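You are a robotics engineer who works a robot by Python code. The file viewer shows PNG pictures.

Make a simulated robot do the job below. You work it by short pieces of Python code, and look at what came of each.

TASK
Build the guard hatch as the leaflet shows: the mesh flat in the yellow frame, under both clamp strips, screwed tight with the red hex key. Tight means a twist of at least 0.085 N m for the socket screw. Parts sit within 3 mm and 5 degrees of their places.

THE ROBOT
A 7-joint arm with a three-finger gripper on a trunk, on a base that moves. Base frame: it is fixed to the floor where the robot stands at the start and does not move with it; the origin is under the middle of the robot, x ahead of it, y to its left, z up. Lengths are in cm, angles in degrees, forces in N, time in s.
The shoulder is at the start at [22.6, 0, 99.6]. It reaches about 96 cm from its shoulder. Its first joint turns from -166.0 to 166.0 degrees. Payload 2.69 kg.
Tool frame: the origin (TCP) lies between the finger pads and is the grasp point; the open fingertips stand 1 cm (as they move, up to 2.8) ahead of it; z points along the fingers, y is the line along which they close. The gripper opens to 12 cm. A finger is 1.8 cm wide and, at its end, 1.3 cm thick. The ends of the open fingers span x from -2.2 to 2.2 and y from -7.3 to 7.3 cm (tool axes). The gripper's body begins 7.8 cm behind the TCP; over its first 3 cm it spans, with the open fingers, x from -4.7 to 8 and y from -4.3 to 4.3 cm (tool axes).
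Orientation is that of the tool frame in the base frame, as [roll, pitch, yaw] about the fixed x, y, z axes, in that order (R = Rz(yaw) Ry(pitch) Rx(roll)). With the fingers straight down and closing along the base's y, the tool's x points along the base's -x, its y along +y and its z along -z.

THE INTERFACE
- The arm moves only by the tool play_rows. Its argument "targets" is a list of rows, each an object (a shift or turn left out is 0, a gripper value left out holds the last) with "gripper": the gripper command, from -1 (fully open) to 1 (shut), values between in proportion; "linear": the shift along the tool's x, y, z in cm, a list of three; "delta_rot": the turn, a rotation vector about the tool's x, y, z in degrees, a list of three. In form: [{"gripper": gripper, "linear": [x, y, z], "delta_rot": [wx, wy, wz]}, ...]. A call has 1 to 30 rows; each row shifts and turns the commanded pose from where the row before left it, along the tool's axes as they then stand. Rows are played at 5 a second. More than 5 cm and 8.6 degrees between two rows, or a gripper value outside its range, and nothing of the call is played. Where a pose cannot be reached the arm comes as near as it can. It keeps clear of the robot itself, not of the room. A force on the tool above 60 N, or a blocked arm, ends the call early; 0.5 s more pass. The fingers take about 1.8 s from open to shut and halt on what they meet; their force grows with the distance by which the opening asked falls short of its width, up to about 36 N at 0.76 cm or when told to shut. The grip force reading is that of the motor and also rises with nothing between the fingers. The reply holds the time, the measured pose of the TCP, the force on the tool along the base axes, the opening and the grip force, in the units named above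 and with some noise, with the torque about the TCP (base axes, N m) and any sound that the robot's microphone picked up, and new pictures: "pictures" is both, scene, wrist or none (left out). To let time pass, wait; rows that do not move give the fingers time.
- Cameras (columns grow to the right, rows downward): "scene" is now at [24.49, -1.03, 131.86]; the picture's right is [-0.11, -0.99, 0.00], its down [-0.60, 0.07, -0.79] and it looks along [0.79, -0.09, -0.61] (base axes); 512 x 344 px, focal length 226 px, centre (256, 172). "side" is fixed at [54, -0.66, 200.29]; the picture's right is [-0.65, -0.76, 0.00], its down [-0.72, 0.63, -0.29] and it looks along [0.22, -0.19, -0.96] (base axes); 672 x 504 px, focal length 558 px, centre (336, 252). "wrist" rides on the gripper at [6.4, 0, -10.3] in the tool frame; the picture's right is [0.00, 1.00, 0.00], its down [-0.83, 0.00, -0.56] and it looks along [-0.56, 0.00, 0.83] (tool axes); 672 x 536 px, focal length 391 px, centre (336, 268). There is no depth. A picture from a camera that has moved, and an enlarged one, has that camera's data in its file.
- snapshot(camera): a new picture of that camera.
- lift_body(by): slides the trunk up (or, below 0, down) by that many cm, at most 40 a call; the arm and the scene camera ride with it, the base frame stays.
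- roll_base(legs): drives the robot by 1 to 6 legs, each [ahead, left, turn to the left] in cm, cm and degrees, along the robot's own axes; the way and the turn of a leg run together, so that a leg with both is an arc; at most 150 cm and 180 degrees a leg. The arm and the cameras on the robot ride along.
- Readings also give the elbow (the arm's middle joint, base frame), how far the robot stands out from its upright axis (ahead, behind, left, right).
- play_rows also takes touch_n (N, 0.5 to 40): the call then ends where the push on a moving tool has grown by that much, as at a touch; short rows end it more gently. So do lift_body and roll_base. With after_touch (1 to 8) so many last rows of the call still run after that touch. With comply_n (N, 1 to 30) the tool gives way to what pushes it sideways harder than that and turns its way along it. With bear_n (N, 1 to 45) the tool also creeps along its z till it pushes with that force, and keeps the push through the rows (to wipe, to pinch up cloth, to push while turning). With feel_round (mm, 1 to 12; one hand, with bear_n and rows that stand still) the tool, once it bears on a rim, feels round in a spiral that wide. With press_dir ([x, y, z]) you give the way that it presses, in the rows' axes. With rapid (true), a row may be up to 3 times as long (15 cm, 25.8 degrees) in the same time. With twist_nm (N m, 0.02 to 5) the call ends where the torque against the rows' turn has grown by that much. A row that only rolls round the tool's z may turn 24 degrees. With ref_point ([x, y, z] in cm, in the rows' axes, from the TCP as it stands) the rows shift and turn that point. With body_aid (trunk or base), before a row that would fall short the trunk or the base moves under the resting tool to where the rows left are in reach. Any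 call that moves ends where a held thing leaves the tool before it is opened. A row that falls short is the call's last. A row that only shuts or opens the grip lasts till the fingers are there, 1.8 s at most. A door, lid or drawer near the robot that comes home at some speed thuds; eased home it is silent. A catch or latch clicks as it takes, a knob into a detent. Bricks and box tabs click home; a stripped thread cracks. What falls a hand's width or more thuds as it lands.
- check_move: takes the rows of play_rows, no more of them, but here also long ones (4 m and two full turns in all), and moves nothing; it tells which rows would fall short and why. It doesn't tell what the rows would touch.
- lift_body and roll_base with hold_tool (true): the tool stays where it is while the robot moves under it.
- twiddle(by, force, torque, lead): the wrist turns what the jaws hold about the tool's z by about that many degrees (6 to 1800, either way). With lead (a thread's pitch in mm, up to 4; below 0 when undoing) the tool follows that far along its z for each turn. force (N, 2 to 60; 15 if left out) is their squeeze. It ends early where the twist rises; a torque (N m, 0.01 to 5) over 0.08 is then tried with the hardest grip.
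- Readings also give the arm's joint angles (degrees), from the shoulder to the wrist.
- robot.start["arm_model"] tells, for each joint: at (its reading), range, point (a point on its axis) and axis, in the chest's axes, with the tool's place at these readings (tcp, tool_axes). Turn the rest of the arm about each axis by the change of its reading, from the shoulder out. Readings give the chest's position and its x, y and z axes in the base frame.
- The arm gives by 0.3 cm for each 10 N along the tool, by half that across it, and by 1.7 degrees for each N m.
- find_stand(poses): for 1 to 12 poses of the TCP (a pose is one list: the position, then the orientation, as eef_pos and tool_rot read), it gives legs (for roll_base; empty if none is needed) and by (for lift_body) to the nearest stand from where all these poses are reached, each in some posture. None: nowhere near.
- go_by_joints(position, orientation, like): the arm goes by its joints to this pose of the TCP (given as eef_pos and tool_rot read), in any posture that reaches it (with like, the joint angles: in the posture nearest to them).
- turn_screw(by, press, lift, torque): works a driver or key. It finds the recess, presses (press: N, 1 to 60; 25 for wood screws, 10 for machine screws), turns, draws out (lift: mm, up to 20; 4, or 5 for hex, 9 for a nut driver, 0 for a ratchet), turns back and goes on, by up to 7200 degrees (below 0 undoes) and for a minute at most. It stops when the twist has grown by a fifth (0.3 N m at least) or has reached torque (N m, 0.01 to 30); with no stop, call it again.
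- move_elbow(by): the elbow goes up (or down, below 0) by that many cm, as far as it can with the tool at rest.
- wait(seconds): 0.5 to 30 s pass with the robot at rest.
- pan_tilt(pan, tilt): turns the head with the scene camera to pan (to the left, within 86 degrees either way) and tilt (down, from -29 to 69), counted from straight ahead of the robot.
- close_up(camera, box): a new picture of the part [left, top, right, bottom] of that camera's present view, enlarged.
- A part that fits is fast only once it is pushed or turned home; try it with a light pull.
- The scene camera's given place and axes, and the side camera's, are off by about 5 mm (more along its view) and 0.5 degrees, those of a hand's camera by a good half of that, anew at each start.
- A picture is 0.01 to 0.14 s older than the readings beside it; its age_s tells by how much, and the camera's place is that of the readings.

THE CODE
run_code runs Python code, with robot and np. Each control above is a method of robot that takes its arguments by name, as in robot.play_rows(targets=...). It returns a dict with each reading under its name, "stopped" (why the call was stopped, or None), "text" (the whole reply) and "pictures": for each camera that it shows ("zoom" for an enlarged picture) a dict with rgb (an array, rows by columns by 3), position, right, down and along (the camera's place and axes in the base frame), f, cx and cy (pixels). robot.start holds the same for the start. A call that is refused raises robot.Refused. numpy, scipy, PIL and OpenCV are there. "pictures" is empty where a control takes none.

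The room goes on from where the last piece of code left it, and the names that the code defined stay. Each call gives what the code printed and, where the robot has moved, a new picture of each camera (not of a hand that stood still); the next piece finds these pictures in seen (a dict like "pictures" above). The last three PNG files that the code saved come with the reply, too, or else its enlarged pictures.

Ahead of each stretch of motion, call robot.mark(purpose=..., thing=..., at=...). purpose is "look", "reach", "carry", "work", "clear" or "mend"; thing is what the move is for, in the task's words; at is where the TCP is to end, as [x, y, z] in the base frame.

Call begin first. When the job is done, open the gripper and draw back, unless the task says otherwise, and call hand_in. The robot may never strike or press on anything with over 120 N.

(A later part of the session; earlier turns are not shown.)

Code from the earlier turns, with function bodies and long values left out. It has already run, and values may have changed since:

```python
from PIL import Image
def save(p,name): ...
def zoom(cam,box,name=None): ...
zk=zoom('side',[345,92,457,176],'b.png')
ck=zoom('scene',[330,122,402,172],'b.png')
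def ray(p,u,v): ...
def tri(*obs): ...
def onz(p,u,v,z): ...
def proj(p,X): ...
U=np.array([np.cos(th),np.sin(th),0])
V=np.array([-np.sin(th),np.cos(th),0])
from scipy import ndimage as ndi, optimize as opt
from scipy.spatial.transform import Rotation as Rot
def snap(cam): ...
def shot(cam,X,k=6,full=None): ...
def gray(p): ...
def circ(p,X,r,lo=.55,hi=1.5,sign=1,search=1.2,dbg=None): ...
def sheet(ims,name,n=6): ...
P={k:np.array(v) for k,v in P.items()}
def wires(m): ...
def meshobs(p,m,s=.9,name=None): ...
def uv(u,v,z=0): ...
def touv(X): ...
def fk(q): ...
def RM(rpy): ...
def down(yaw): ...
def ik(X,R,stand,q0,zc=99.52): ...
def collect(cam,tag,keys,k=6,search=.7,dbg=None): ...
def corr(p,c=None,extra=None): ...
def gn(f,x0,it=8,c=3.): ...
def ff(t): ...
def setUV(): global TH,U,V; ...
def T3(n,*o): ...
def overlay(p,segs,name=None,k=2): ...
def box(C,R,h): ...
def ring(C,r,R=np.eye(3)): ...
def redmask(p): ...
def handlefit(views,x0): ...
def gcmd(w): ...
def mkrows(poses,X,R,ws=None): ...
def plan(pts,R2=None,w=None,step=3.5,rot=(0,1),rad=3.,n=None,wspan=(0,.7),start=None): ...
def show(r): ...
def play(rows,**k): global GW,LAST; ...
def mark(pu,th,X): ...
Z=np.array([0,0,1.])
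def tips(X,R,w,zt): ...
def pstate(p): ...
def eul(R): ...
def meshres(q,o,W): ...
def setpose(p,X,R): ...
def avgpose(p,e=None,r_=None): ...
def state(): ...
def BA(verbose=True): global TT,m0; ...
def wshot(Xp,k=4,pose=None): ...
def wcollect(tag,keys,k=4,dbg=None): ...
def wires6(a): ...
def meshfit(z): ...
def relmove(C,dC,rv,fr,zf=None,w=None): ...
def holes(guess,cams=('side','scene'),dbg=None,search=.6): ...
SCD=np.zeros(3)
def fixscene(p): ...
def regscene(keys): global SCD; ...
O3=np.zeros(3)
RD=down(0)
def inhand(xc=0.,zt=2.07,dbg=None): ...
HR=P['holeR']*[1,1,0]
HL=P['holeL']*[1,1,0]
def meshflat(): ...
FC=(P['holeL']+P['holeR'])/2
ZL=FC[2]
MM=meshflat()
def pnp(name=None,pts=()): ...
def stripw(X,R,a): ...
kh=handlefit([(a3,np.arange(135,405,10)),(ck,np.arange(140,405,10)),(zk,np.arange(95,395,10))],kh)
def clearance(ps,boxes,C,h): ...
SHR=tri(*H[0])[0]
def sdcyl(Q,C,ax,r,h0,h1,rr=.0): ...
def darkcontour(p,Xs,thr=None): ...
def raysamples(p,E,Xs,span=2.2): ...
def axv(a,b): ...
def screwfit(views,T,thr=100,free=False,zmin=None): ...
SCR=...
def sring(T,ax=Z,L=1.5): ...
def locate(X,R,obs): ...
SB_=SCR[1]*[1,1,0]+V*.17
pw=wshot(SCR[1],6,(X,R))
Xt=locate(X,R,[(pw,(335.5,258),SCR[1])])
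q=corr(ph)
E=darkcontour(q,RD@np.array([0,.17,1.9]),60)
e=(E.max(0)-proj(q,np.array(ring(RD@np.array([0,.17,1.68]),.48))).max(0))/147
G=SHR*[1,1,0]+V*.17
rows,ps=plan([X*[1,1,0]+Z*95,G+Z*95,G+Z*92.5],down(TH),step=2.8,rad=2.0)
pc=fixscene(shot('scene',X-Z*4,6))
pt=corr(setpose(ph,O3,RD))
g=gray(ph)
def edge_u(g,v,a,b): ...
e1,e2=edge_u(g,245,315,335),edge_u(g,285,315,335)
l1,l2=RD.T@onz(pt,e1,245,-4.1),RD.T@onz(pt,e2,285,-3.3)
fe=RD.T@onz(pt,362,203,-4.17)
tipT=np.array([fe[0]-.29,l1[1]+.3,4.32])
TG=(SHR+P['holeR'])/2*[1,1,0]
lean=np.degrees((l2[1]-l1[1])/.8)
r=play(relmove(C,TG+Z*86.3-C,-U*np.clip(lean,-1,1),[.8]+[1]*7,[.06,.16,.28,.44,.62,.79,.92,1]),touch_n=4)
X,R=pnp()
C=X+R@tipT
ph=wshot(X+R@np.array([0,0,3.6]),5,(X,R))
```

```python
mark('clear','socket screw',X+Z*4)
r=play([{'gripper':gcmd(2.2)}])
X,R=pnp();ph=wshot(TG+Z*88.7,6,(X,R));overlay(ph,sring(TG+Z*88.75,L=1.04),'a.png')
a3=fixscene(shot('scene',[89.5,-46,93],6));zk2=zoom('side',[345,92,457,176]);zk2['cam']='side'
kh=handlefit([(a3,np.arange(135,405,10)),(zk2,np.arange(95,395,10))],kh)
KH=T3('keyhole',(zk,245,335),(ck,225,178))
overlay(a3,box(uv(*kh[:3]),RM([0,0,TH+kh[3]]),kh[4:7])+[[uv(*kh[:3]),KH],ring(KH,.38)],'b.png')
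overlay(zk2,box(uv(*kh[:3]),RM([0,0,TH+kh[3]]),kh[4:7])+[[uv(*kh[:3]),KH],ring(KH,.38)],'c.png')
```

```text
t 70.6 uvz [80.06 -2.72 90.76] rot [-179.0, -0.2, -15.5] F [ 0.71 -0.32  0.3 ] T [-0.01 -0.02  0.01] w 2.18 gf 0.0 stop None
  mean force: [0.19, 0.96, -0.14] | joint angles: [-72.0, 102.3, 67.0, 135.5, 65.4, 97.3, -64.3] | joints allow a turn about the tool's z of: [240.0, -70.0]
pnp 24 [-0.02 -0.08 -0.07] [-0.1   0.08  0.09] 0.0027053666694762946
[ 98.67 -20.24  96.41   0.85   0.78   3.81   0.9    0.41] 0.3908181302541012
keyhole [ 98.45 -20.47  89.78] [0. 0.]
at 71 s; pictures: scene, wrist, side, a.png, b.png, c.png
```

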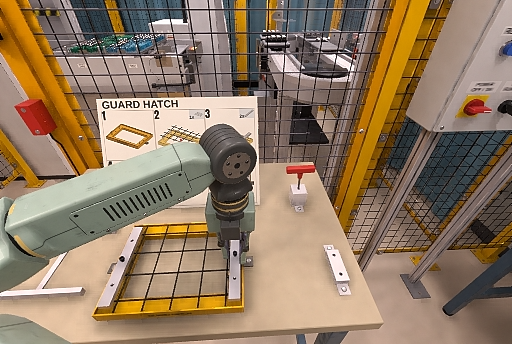

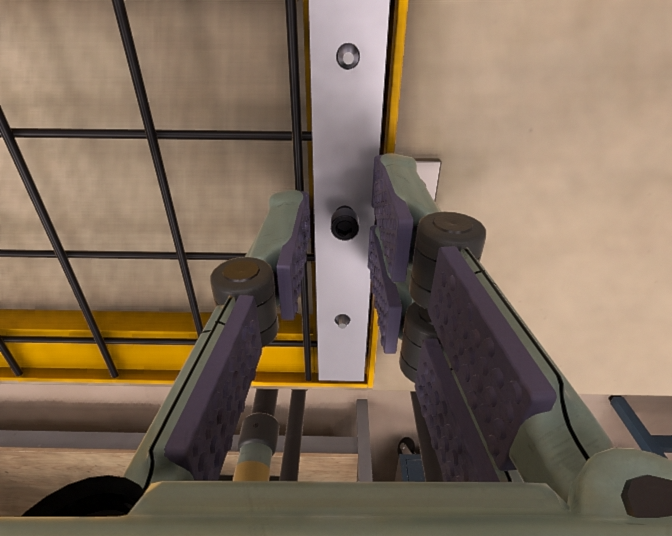

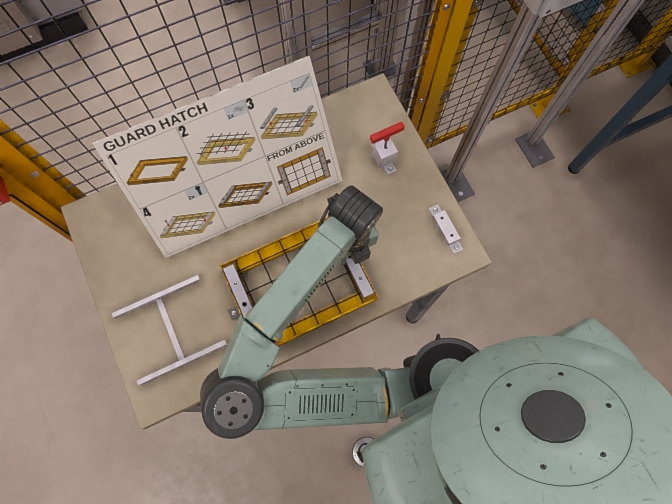

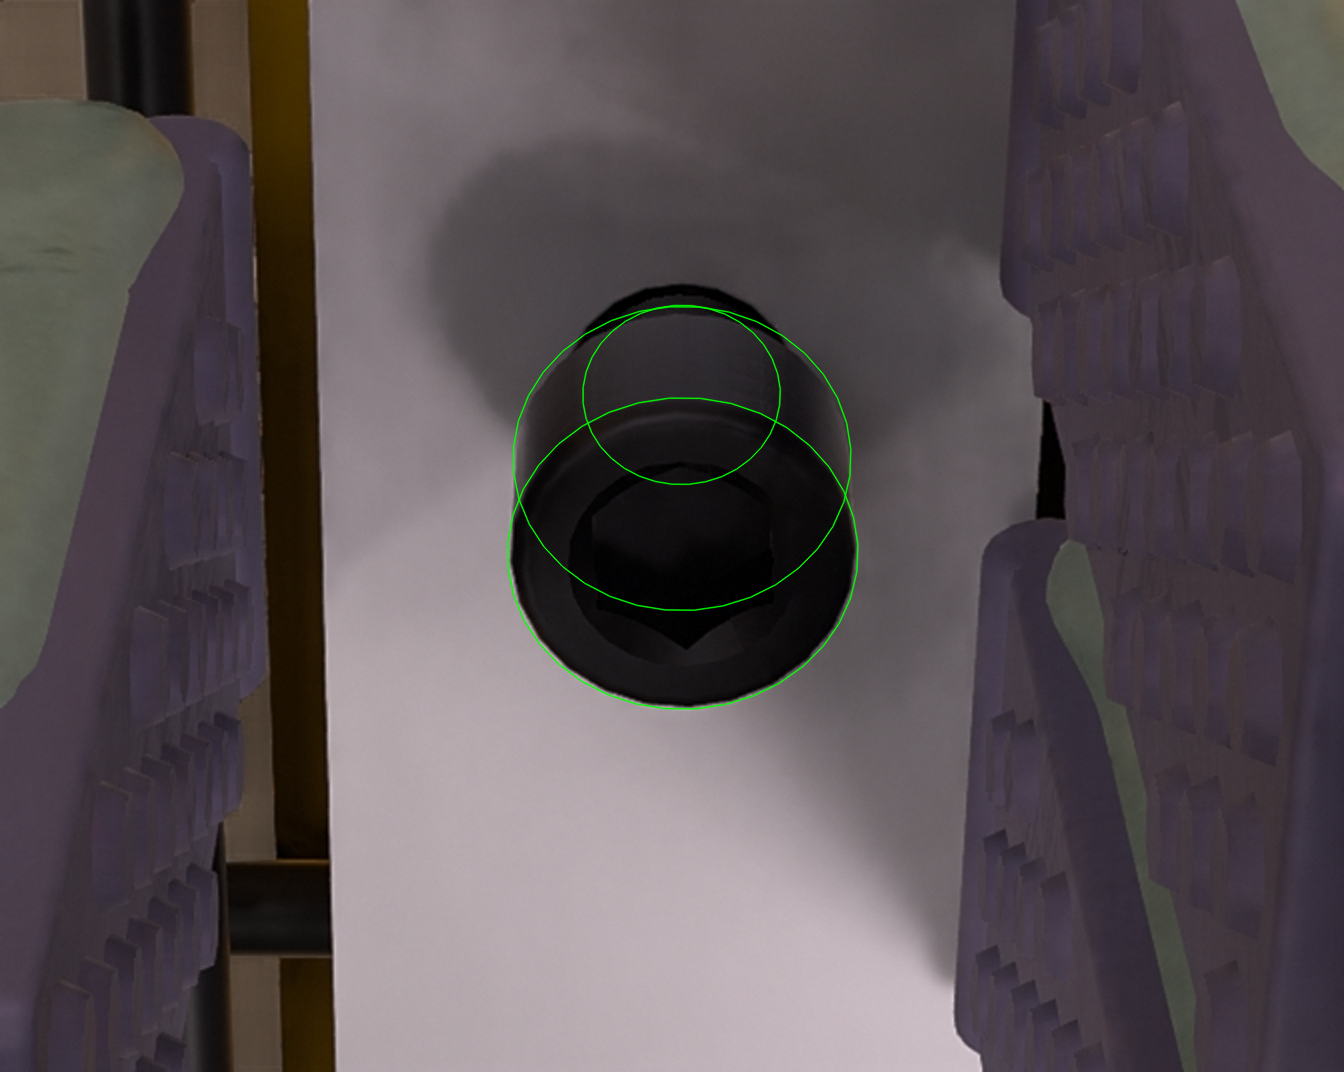

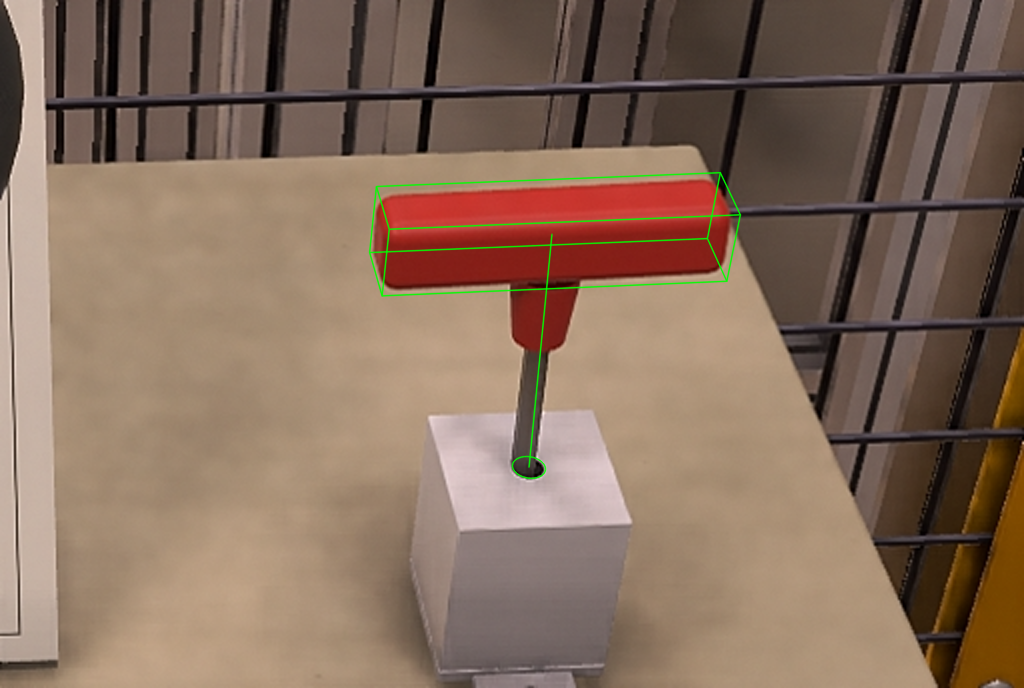

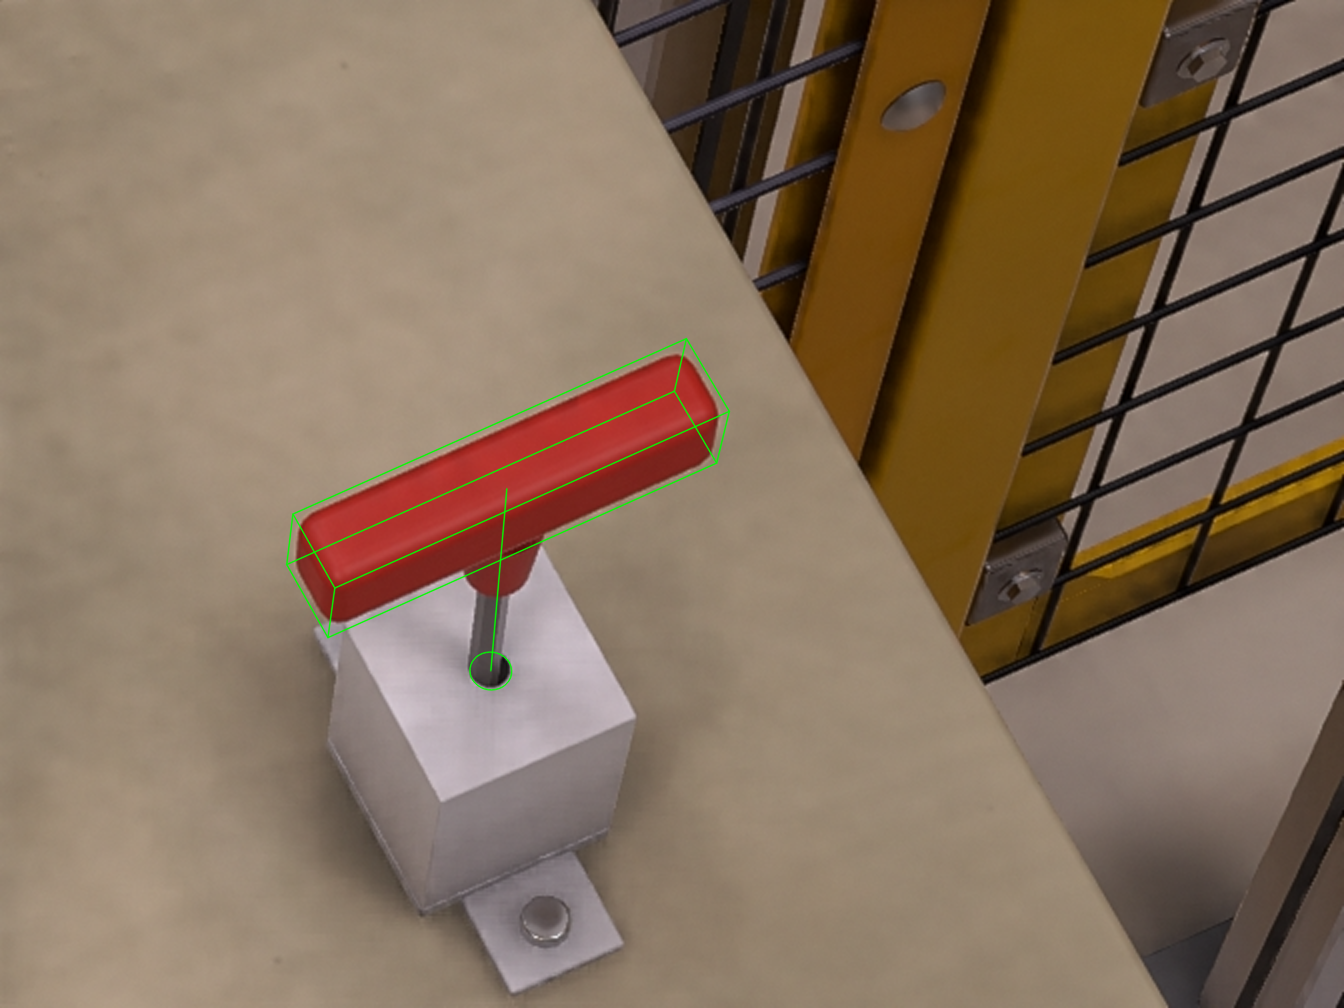

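```python
def shaftobs(p,A,B,n=10,w=.55,s=.55,im=None):
    g=ndi.gaussian_filter(gray(p),.6);out=[]
    for t in np.linspace(0,1,n):
        Xs=A+(B-A)*t;q=proj(p,Xs);tt=proj(p,Xs+(B-A)*.05)-q;tt/=np.linalg.norm(tt);nn=np.array([-tt[1],tt[0]]);ppc=p['f']/((Xs-p['position'])@p['along'])
        ss=np.arange(-s*ppc,s*ppc,.2);Q=q+ss[:,None,None]*nn+np.linspace(-.08,.08,5)[None,:,None]*ppc*tt
        pr=ndi.map_coordinates(g,[Q[...,1]-.5,Q[...,0]-.5],order=1).mean(1);d=np.abs(np.gradient(pr));e=[]
        for half in (slice(0,len(ss)//2),slice(len(ss)-1,len(ss)//2,-1)):
            dd,s2=d[half],ss[half];j=np.argmax(dd>.55*dd.max())
            while j+1<len(dd) and dd[j+1]>=dd[j]-1e-9: j+=1
            a,b=max(0,j-9),j+10;ww=np.clip(dd[a:b]-.5*dd[j],0,None);e.append((ww*s2[a:b]).sum()/ww.sum())
        wd=(e[1]-e[0])/ppc
        if .42<wd<.72: out.append((q+nn*(e[0]+e[1])/2,wd))
    return out
def linefit(views,z0,x0,prior=None):
    def f(a):
        C=uv(a[0],a[1],z0);ax=axv(a[2],a[3]);o=[meshres(p,[(0,c) for c,w in ob],[(C,ax)])/.01 for p,ob in views if ob]
        if prior is not None: o.append(prior(C,ax))
        return np.concatenate(o)
    s=gn(f,x0);print('line',s.x,'+-',np.sqrt(np.diag(np.linalg.inv(s.jac.T@s.jac))),[(len(ob),round(float(np.median([w for c,w in ob])),2)) for p,ob in views if ob],np.median(np.abs(s.fun))*.01);return uv(s.x[0],s.x[1],z0),axv(s.x[2],s.x[3])
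HC=uv(*kh[:3]);K0=KH+U*.06+V*.07
def along(z): return K0+(HC-K0)*(z-K0[2])/(HC[2]-K0[2])
vs=[(corr(p),shaftobs(corr(p),along(za),along(zb))) for p,za,zb in((a3,90.4,93.3),(zk2,90.9,92.9),(ck,90.3,93.4))]
KC,KA=linefit(vs,HC[2],[kh[0],kh[1],1,1]);KC,KA=linefit(vs,HC[2],[kh[0],kh[1],1,1],lambda C,ax:(C-HC)[:2]/.02)
def alongR(ax,yaw):
    k=np.cross(Z,ax);return Rot.from_rotvec(k).as_matrix()@down(yaw)
RK=alongR(KA,TH-90+.5);G=KC+KA*.5
rows,ps=plan([X*[1,1,0]+Z*95,uv(91,-13,103),KC+KA*6.6,KC+KA*4.2],RK,w=3.4,step=3,rad=2.5,rot=(.1,.95),wspan=(.3,.7),start=(X,R))
cl=clearance(ps,[((-2.4,-4.3,-7.8),(2.4,4.3,2.8))],HC,kh[4:7]);print(cl,len(rows),robot.check_move(targets=rows)['text'])
assert cl.min()>.3
mark('reach','red hex key',G)
r=play(rows)
X,R=state();print(touv(X),eul(R),eul(RK))
pk=wshot(HC,2,(X,R));overlay(pk,box(HC,alongR(KA,TH+.5),kh[4:7]),'a.png')
pc=fixscene(shot('scene',HC+Z,6));overlay(pc,tips(X,R,3.35,2.68),'b.png')
```

```text
line [ 98.53 -20.17   0.22   1.49] +- [0.09 0.04 1.18 0.45] [(9, 0.57), (9, 0.58), (10, 0.61)] 0.0014124286138221254
line [ 98.67 -20.22   1.92   0.81] +- [0.02 0.01 0.3  0.15] [(9, 0.57), (9, 0.58), (10, 0.61)] 0.00256142282433075
[18.09 17.63 16.1  14.41 12.47 10.09  7.55  5.01  3.03  2.75  2.77  2.22  0.9   0.44] 15 every row is in reach
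t 73.9 uvz [ 98.82 -20.28 100.69] rot [177.9, -0.5, -105.0] F [ 0.54 -0.06  0.2 ] T [ 0.02 -0.01 -0.01] w 3.43 gf 0.0 stop None
  joint angles: [-26.6, 109.9, 74.0, 85.5, 68.4, 107.1, 27.6] | joints allow a turn about the tool's z of: [140.0, -200.0]
[ 98.77 -20.21 100.59] [ 177.88   -0.52 -105.01] [ 178.07   -0.8  -104.89]
at 74 s; pictures: scene, wrist, side, a.png, b.png
```

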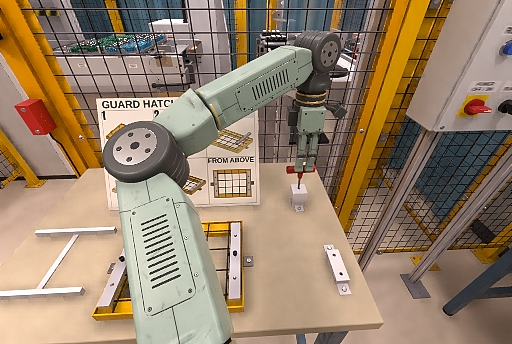

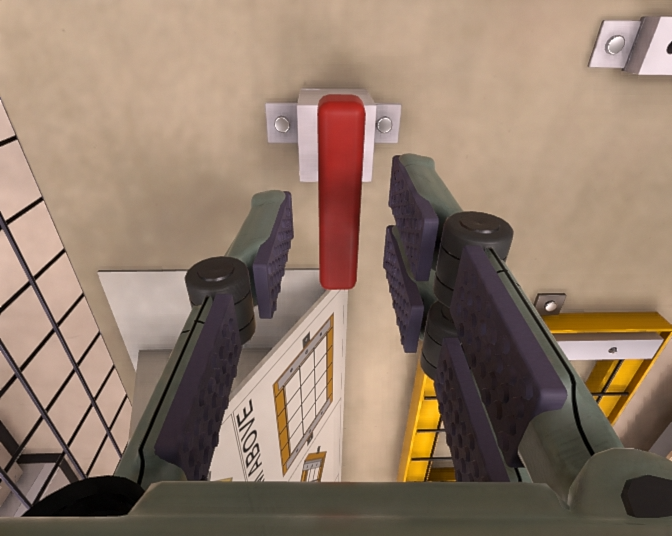

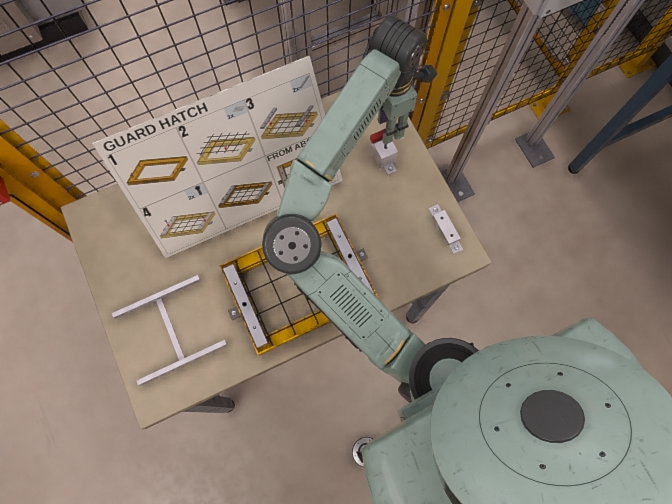

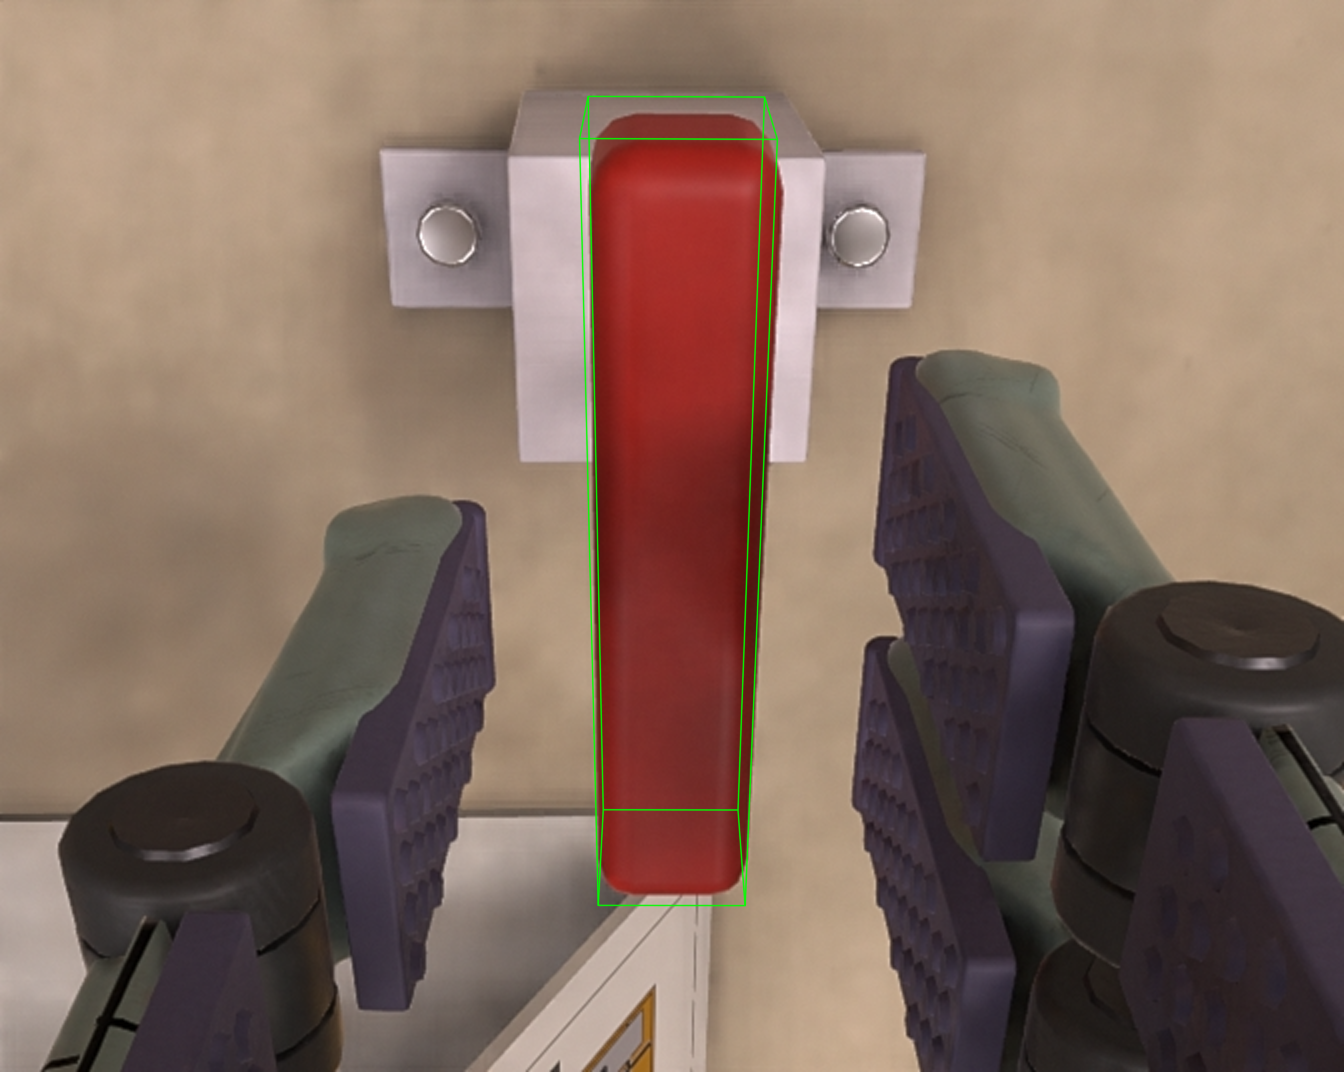

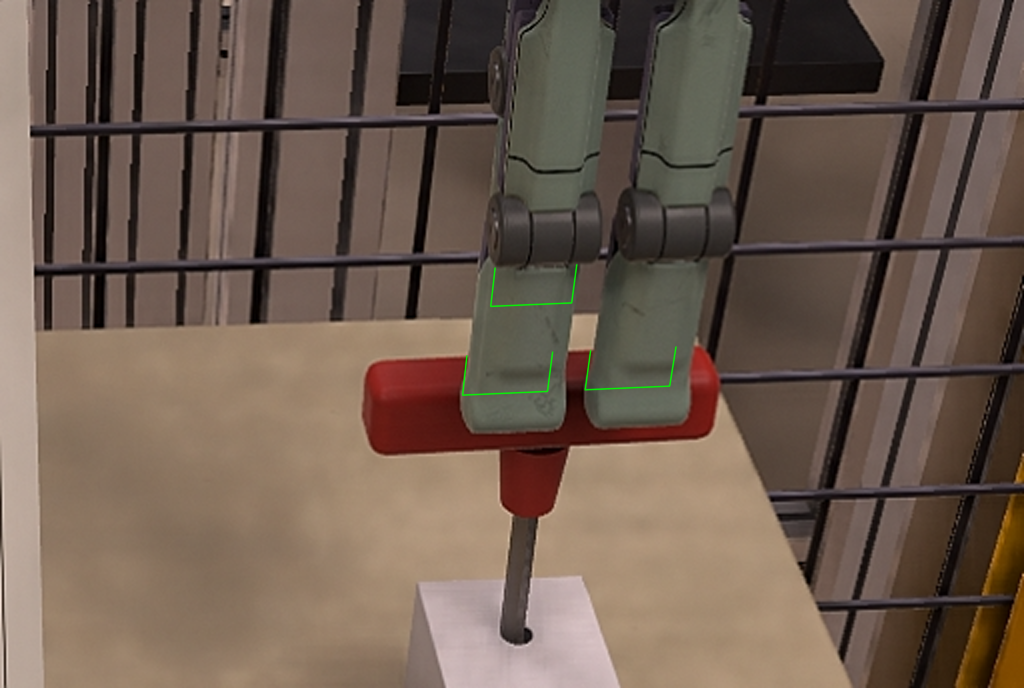

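```python
HC=uv(98.62,-20.22,96.42);KC,KA=linefit(vs,HC[2],[kh[0],kh[1],1,1],lambda C,ax:(C-HC)[:2]/.01)
RK=alongR(KA,TH-90+.3);G=KC+KA*.5;rv=np.degrees(Rot.from_matrix(RK@R.T).as_rotvec());print(touv(rv))
r=play(relmove(X,G-X,rv,[.4,.7,.9,1],[.2,.55,.85,1]),touch_n=5)
X,R=state();print(touv(X),touv(G),eul(R),eul(RK))
pk=wshot(HC,1.5,(X,R));overlay(pk,box(HC,alongR(KA,TH+.3),kh[4:7]),'a.png',1)
assert not r['stopped'] and np.linalg.norm((X-G)[:2])<.2
r=play([{'gripper':1}])
X,R=state();print(touv(X),eul(R));XK,RKK=X,R
pk=wshot(HC,1.5,(X,R));overlay(pk,box(X+R@np.array([0,0,.5]),R,kh[[5,4,6]]),'b.png')
pc=fixscene(shot('scene',HC-Z*2,6));overlay(pc,[[X,X+R[:,2]*7]],'c.png')
```

```text
line [ 98.62 -20.21   1.34   0.94] +- [0.01 0.01 0.21 0.12] [(9, 0.57), (9, 0.58), (10, 0.61)] 0.002995246073736524
[-0.41 -0.78 -0.07]
t 75.8 uvz [ 98.66 -20.11  96.95] rot [178.8, -1.0, -105.0] F [ 0.52 -0.38 -0.9 ] T [ 0.02  0.01 -0.02] w 3.43 gf 0.0 stop None
  joint angles: [-28.5, 107.0, 75.5, 90.5, 70.9, 103.2, 26.1] | joints allow a turn about the tool's z of: [140.0, -200.0]
[ 98.64 -20.11  96.94] [ 98.63 -20.2   96.92] [ 178.81   -1.06 -104.97] [ 178.66   -0.93 -105.09]
t 76.7 uvz [ 98.66 -20.11  96.94] rot [178.8, -1.0, -105.0] F [ 0.16 -0.58 -0.1 ] T [-0.01  0.02  0.01] w 1.57 gf 34.8 stop None
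  mean force: [0.03, 0.1, -0.35] | joint angles: [-28.5, 107.0, 75.5, 90.5, 70.9, 103.2, 26.1] | joints allow a turn about the tool's z of: [140.0, -200.0]
[ 98.64 -20.12  96.93] [ 178.82   -1.06 -104.97]
at 77 s; pictures: scene, wrist, side, a.png, b.png, c.png
```

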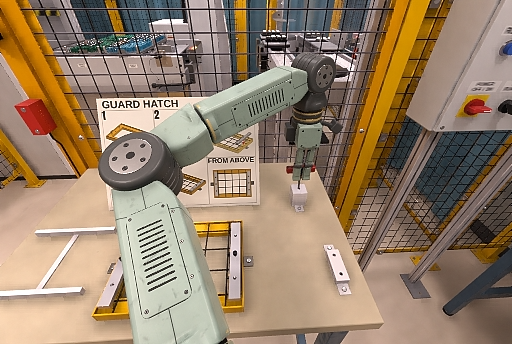

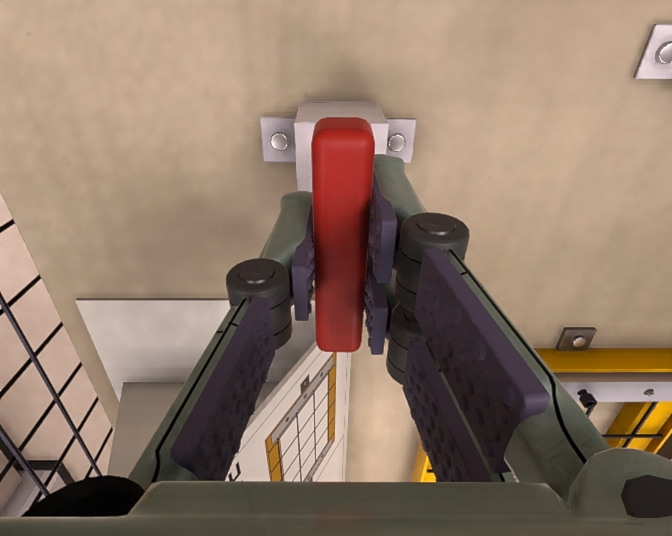

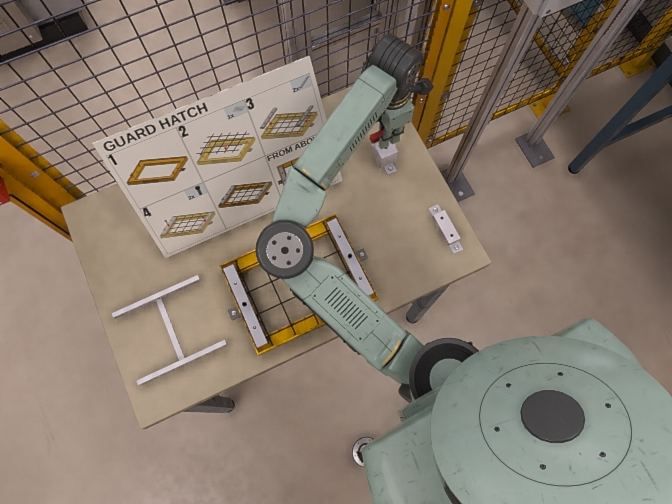

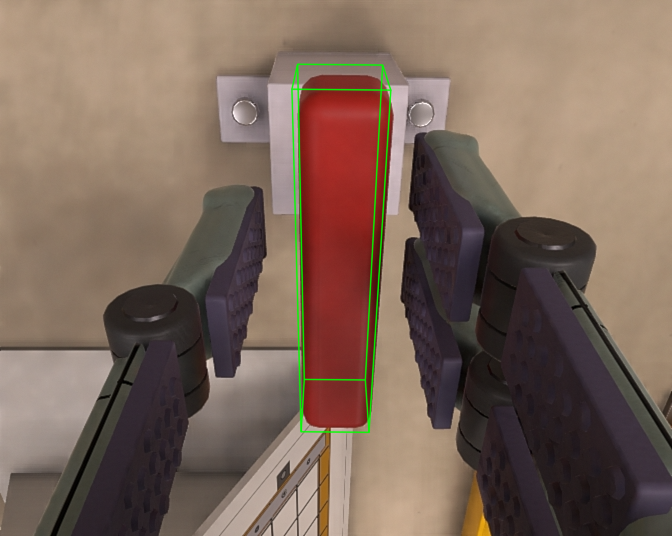

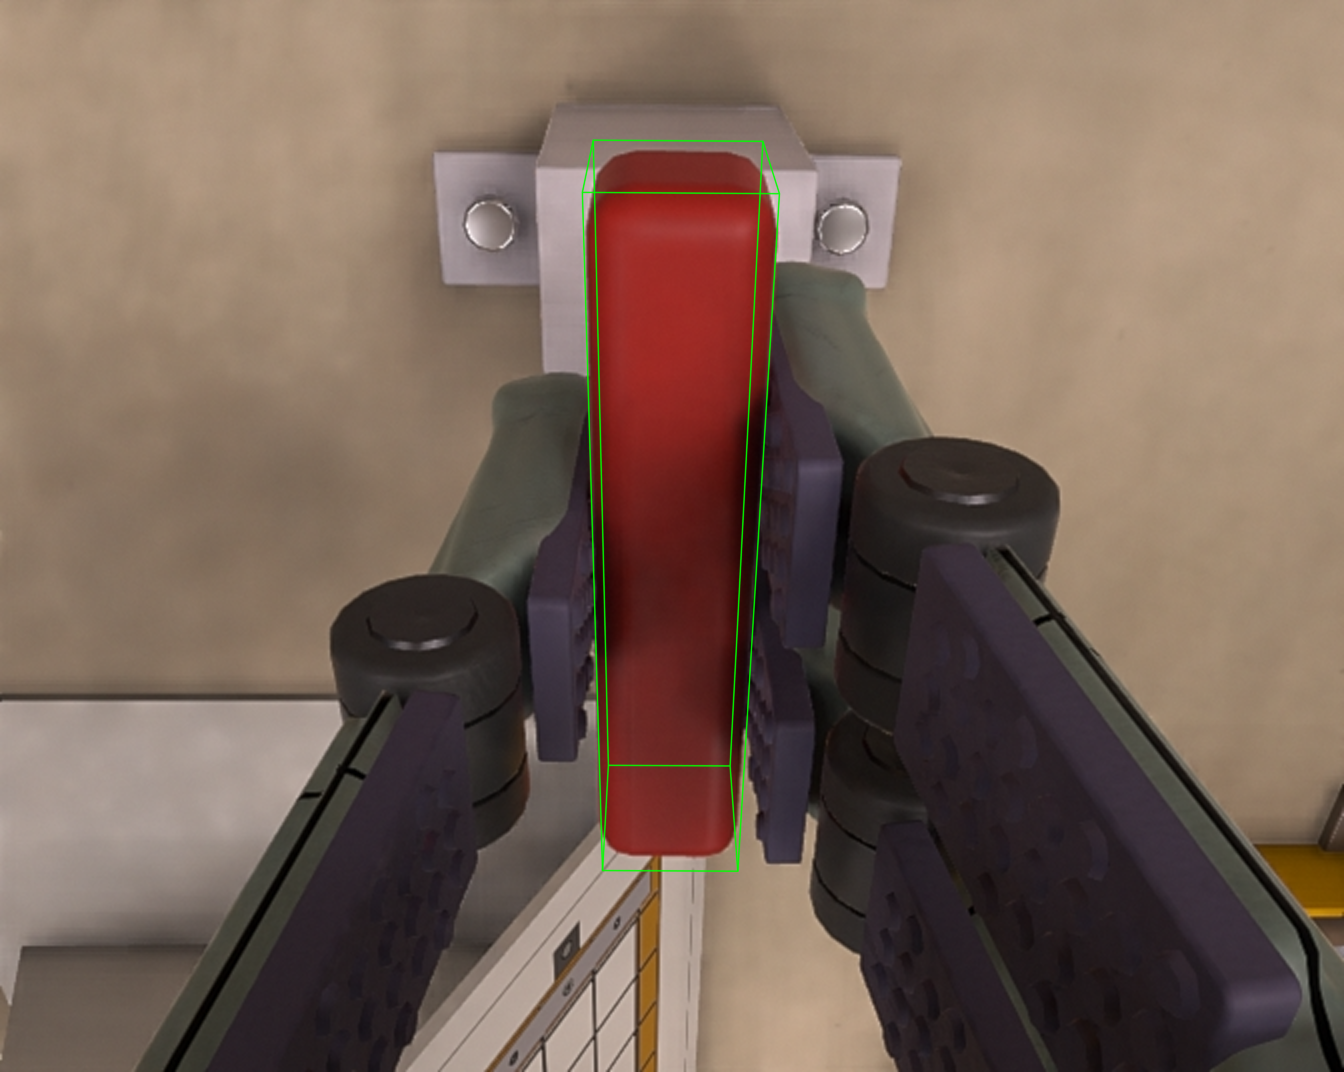

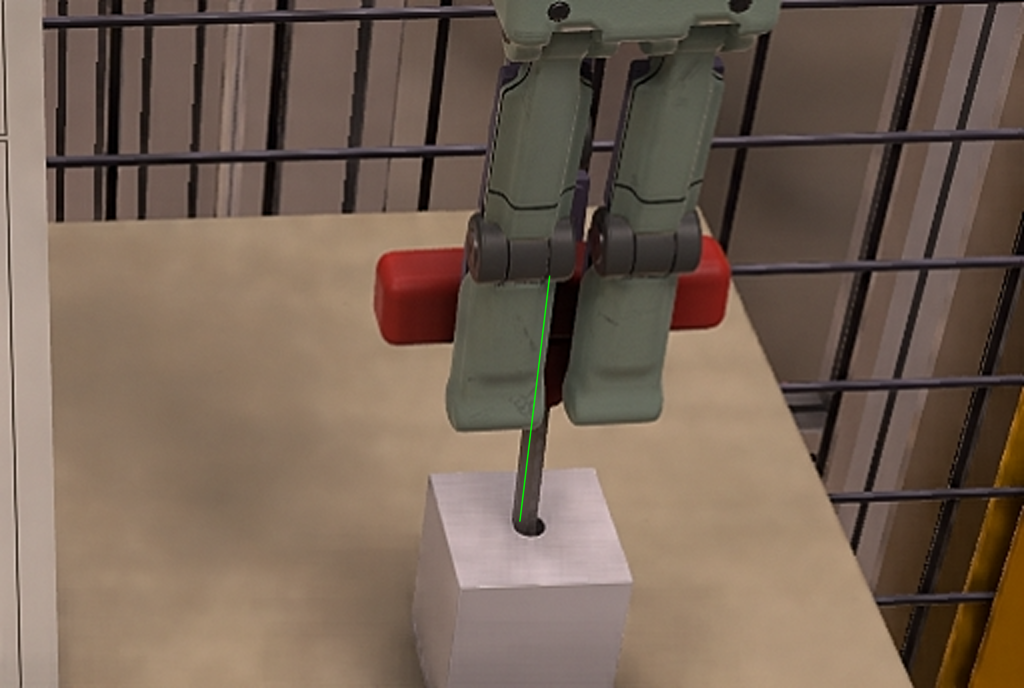

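```python
b1=fixscene(shot('scene',HR+Z*88.5,6));b2=shot('side',HR+Z*88.5,6);b3=shot('side',HL+Z*88.5,6)
Image.fromarray(np.hstack([overlay(p,sring(H_+Z*88.75,L=1.04),k=4)[int(4*c[1])-200:int(4*c[1])+200,int(4*c[0])-200:int(4*c[0])+200] for p,H_ in((b1,HR),(b2,HR),(b3,HL)) for c in [proj(corr(p),H_+Z*88.5)]])).save('a.png')
pkey0=wshot(HC,1.5,(X,R))
rows,ps=plan([X-R[:,2]*7.3,HR+Z*103.5,HR+Z*101.2],down(TH-90),step=2.4,rad=1.6,rot=(.4,.9))
t_=robot.check_move(targets=rows)['text'];print(len(rows),t_);assert 'every row' in t_
mark('carry','red hex key',HR+Z*100.5)
r=play(rows)
X,R=pnp();print(touv(X),eul(R))
pc=fixscene(shot('scene',HR+Z*91,6));overlay(pc,[[X,X+R[:,2]*11]]+sring(HR+Z*88.75,L=1.04),'b.png')
pd=shot('side',HR+Z*91,6);overlay(pd,[[X,X+R[:,2]*11]]+sring(HR+Z*88.75,L=1.04),'c.png')
```

```text
18 every row is in reach
t 80.8 uvz [ 80.01  -2.93 101.25] rot [179.9, -0.2, -105.5] F [-0.06  0.61  0.1 ] T [-0.05  0.03  0.  ] w 1.57 gf 36.1 stop None
  joint angles: [-70.2, 108.0, 54.3, 124.8, 53.4, 106.0, 27.4] | joints allow a turn about the tool's z of: [150.0, -30.0]
pnp 16 [ 0.03  0.09 -0.1 ] [-0.15  0.12  0.04] 0.006050971053398511
[ 80.06  -2.79 101.13] [ 179.84   -0.42 -105.47]
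at 81 s; pictures: scene, wrist, side, a.png, b.png, c.png
```

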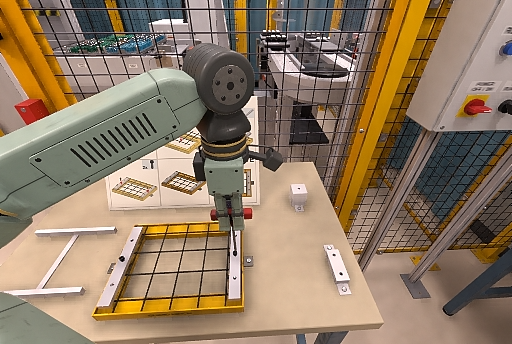

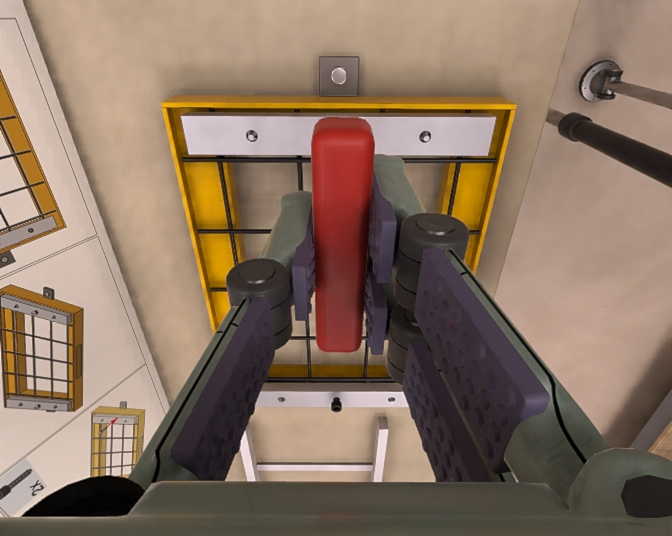

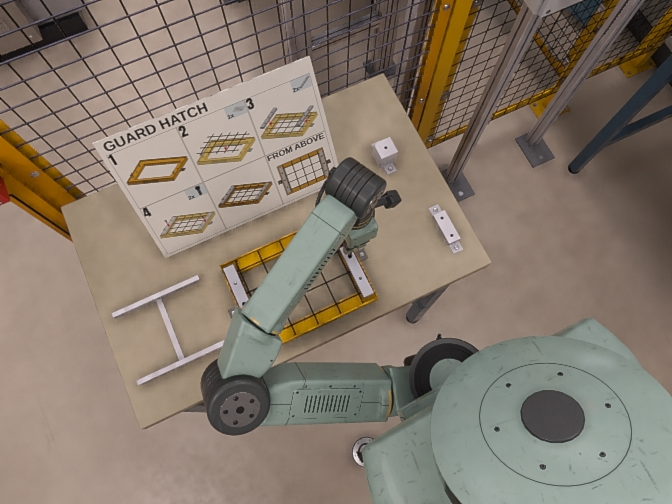

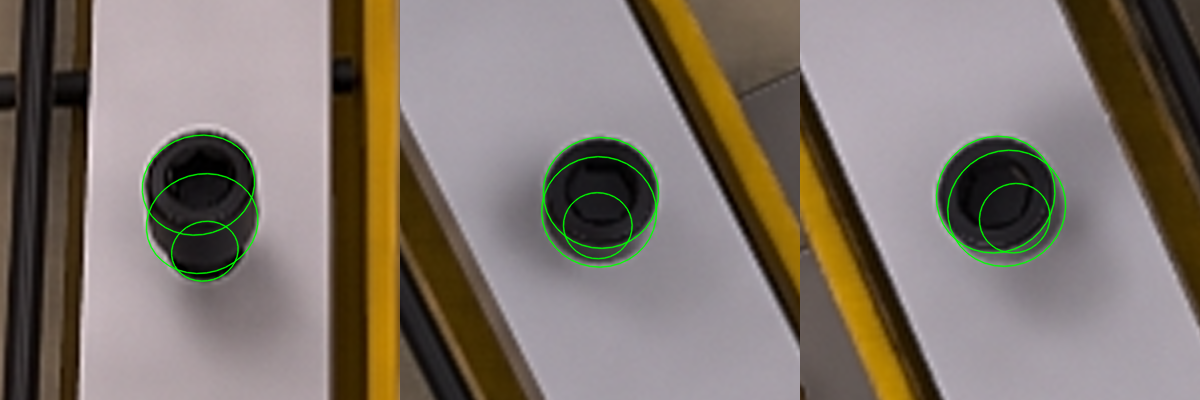

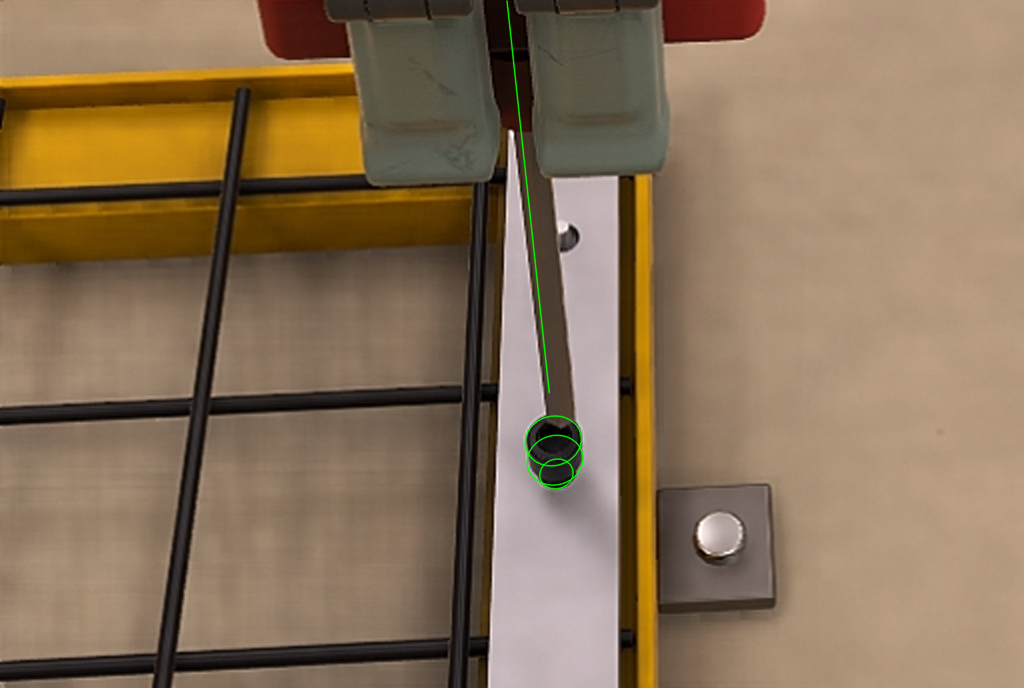

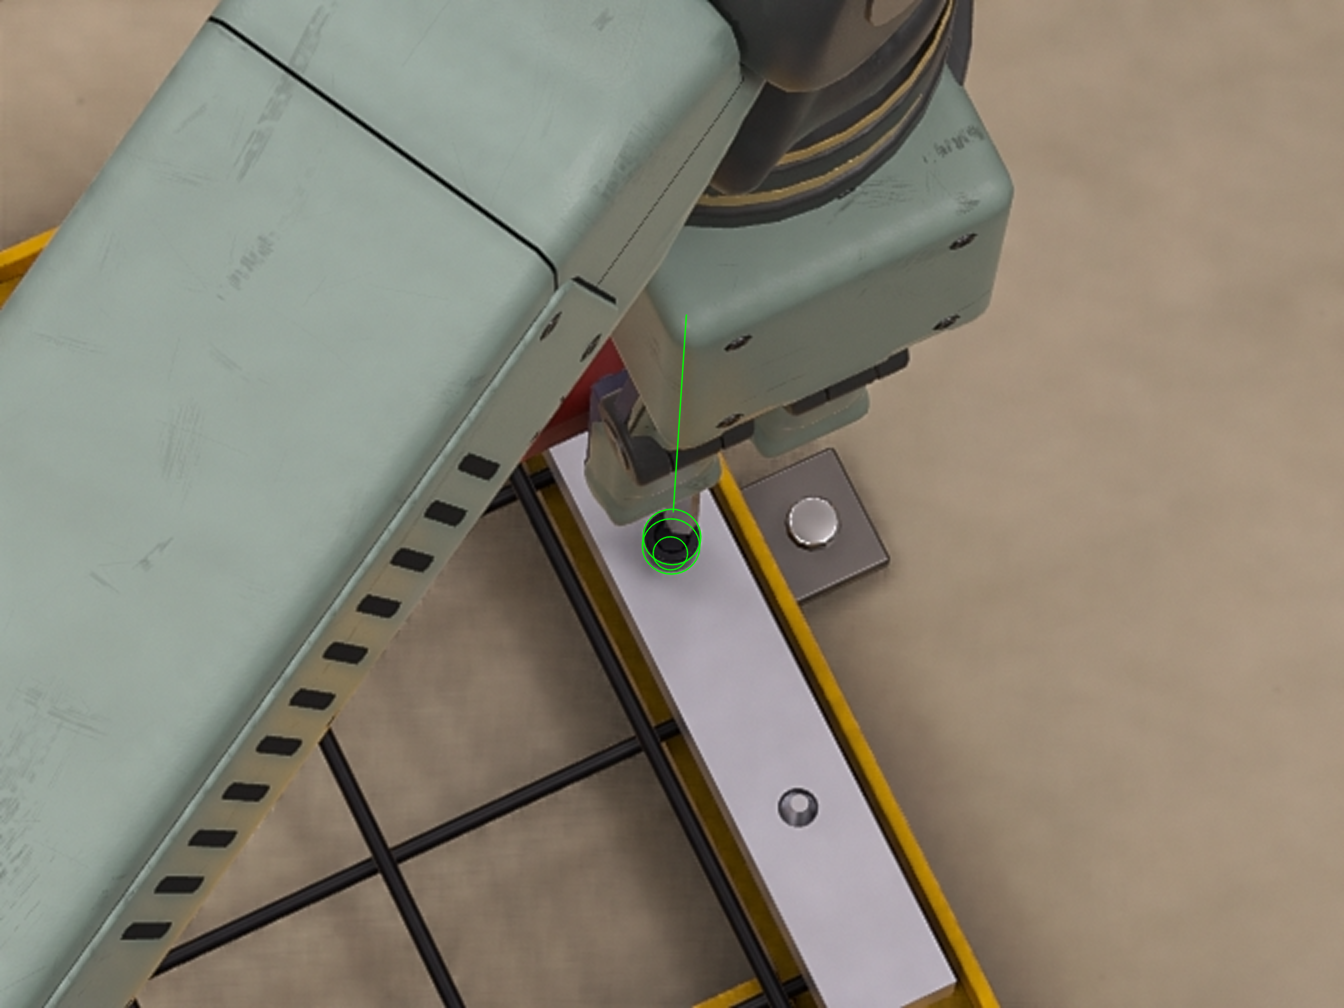

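```python
def regscene_mesh():
    global SCD,MM
    pd=zoom('side',[205,205,395,360]);pd['cam']='side';q=corr(pd);o=meshobs(q,MM,s=.6)
    s=gn(lambda a:meshres(q,o,wires([a[0],a[1],ZL+.15,a[2],5.08,.3]))/.005,[MM[0],MM[1],MM[3]]);MM=[s.x[0],s.x[1],ZL+.15,s.x[2],5.08,.3];print('mesh off',touv([s.x[0],s.x[1],0])-touv(FC),round(s.x[2]-TH-90,2),len(o))
    q=corr(fixscene(zoom('scene',[85,210,255,324])));o=meshobs(q,MM,s=.6)
    def sh(a): q2=dict(q);q2['position']=q['position']+a;return q2
    s=gn(lambda a:np.r_[meshres(sh(a),o,wires(MM))/.005,a/[.1,.1,.02]],O3);SCD=SCD+s.x;print('scene shift',s.x,len(o))
regscene_mesh();X,R=pnp();print(touv(X),eul(R))
pc=fixscene(shot('scene',HR+Z*91,6))
def crop(p,Xs,h=30,k=8,gam=.6,segs=()):
    q=dict(p);q['rgb']=(np.clip(p['rgb']/255.,0,1)**gam*255).astype('uint8');im=overlay(q,list(segs),k=k);c=proj(corr(p),Xs).astype(int);print('crop origin',c-h)
    return im[(c[1]-h)*k:(c[1]+h)*k,(c[0]-h)*k:(c[0]+h)*k]
def keyline(pc,X,R,x0=.15,za=6,zb=11):
    ob=shaftobs(corr(pc),X+R@np.array([x0,0,za]),X+R@np.array([x0,0,zb]),14)
    s=gn(lambda a:meshres(corr(pc),[(0,c) for c,w in ob],[(X+R@np.array([a[0],0,12]),R@np.array([np.radians(a[1]),0,1]))])/.01,[x0,0]);print('key x at tip, slope',s.x,len(ob),np.median([w for c,w in ob]));return s.x
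kl=keyline(pc,X,R)
tipT=np.array([kl[0],0,11.9]);print(touv(X+R@tipT)-touv(HR))
hexs=[[X+R@(tipT+.29*np.array([np.cos(a),np.sin(a),0])) for a in np.radians(np.arange(30,391,60))]]
Image.fromarray(np.vstack([np.hstack([crop(p,HR+Z*89,segs=s_) for p in(pc,pd)]) for s_ in((),hexs)])).save('a.png')
KH=tri(*[(q,*circ(q,KH,.36,search=.3)[0]) for q in(corr(fixscene(shot('scene',KH,6))),corr(shot('side',KH,6)))])[0];print('key hole',touv(KH),circ(corr(shot('side',KH,6)),KH,.36,search=.3))
```

```text
mesh off [-0.07 -0.04  0.  ] 0.06 30
scene shift [-0.01  0.02 -0.03] 53
pnp 17 [ 0.02  0.09 -0.1 ] [-0.15  0.14  0.04] 0.006607558066987096
[ 80.05  -2.79 101.13] [ 179.82   -0.43 -105.48]
key x at tip, slope [ 0.14 -0.05] 13 0.5224457529071715
[ 0.03 -0.16 89.24]
crop origin [246 185]
crop origin [306 236]
crop origin [246 185]
crop origin [306 236]
key hole [ 98.51 -20.48  89.73] (array([334.99, 244.56]), np.float64(0.3608941233492706), 0.002118791542215226)
at 81 s; pictures: a.png
```

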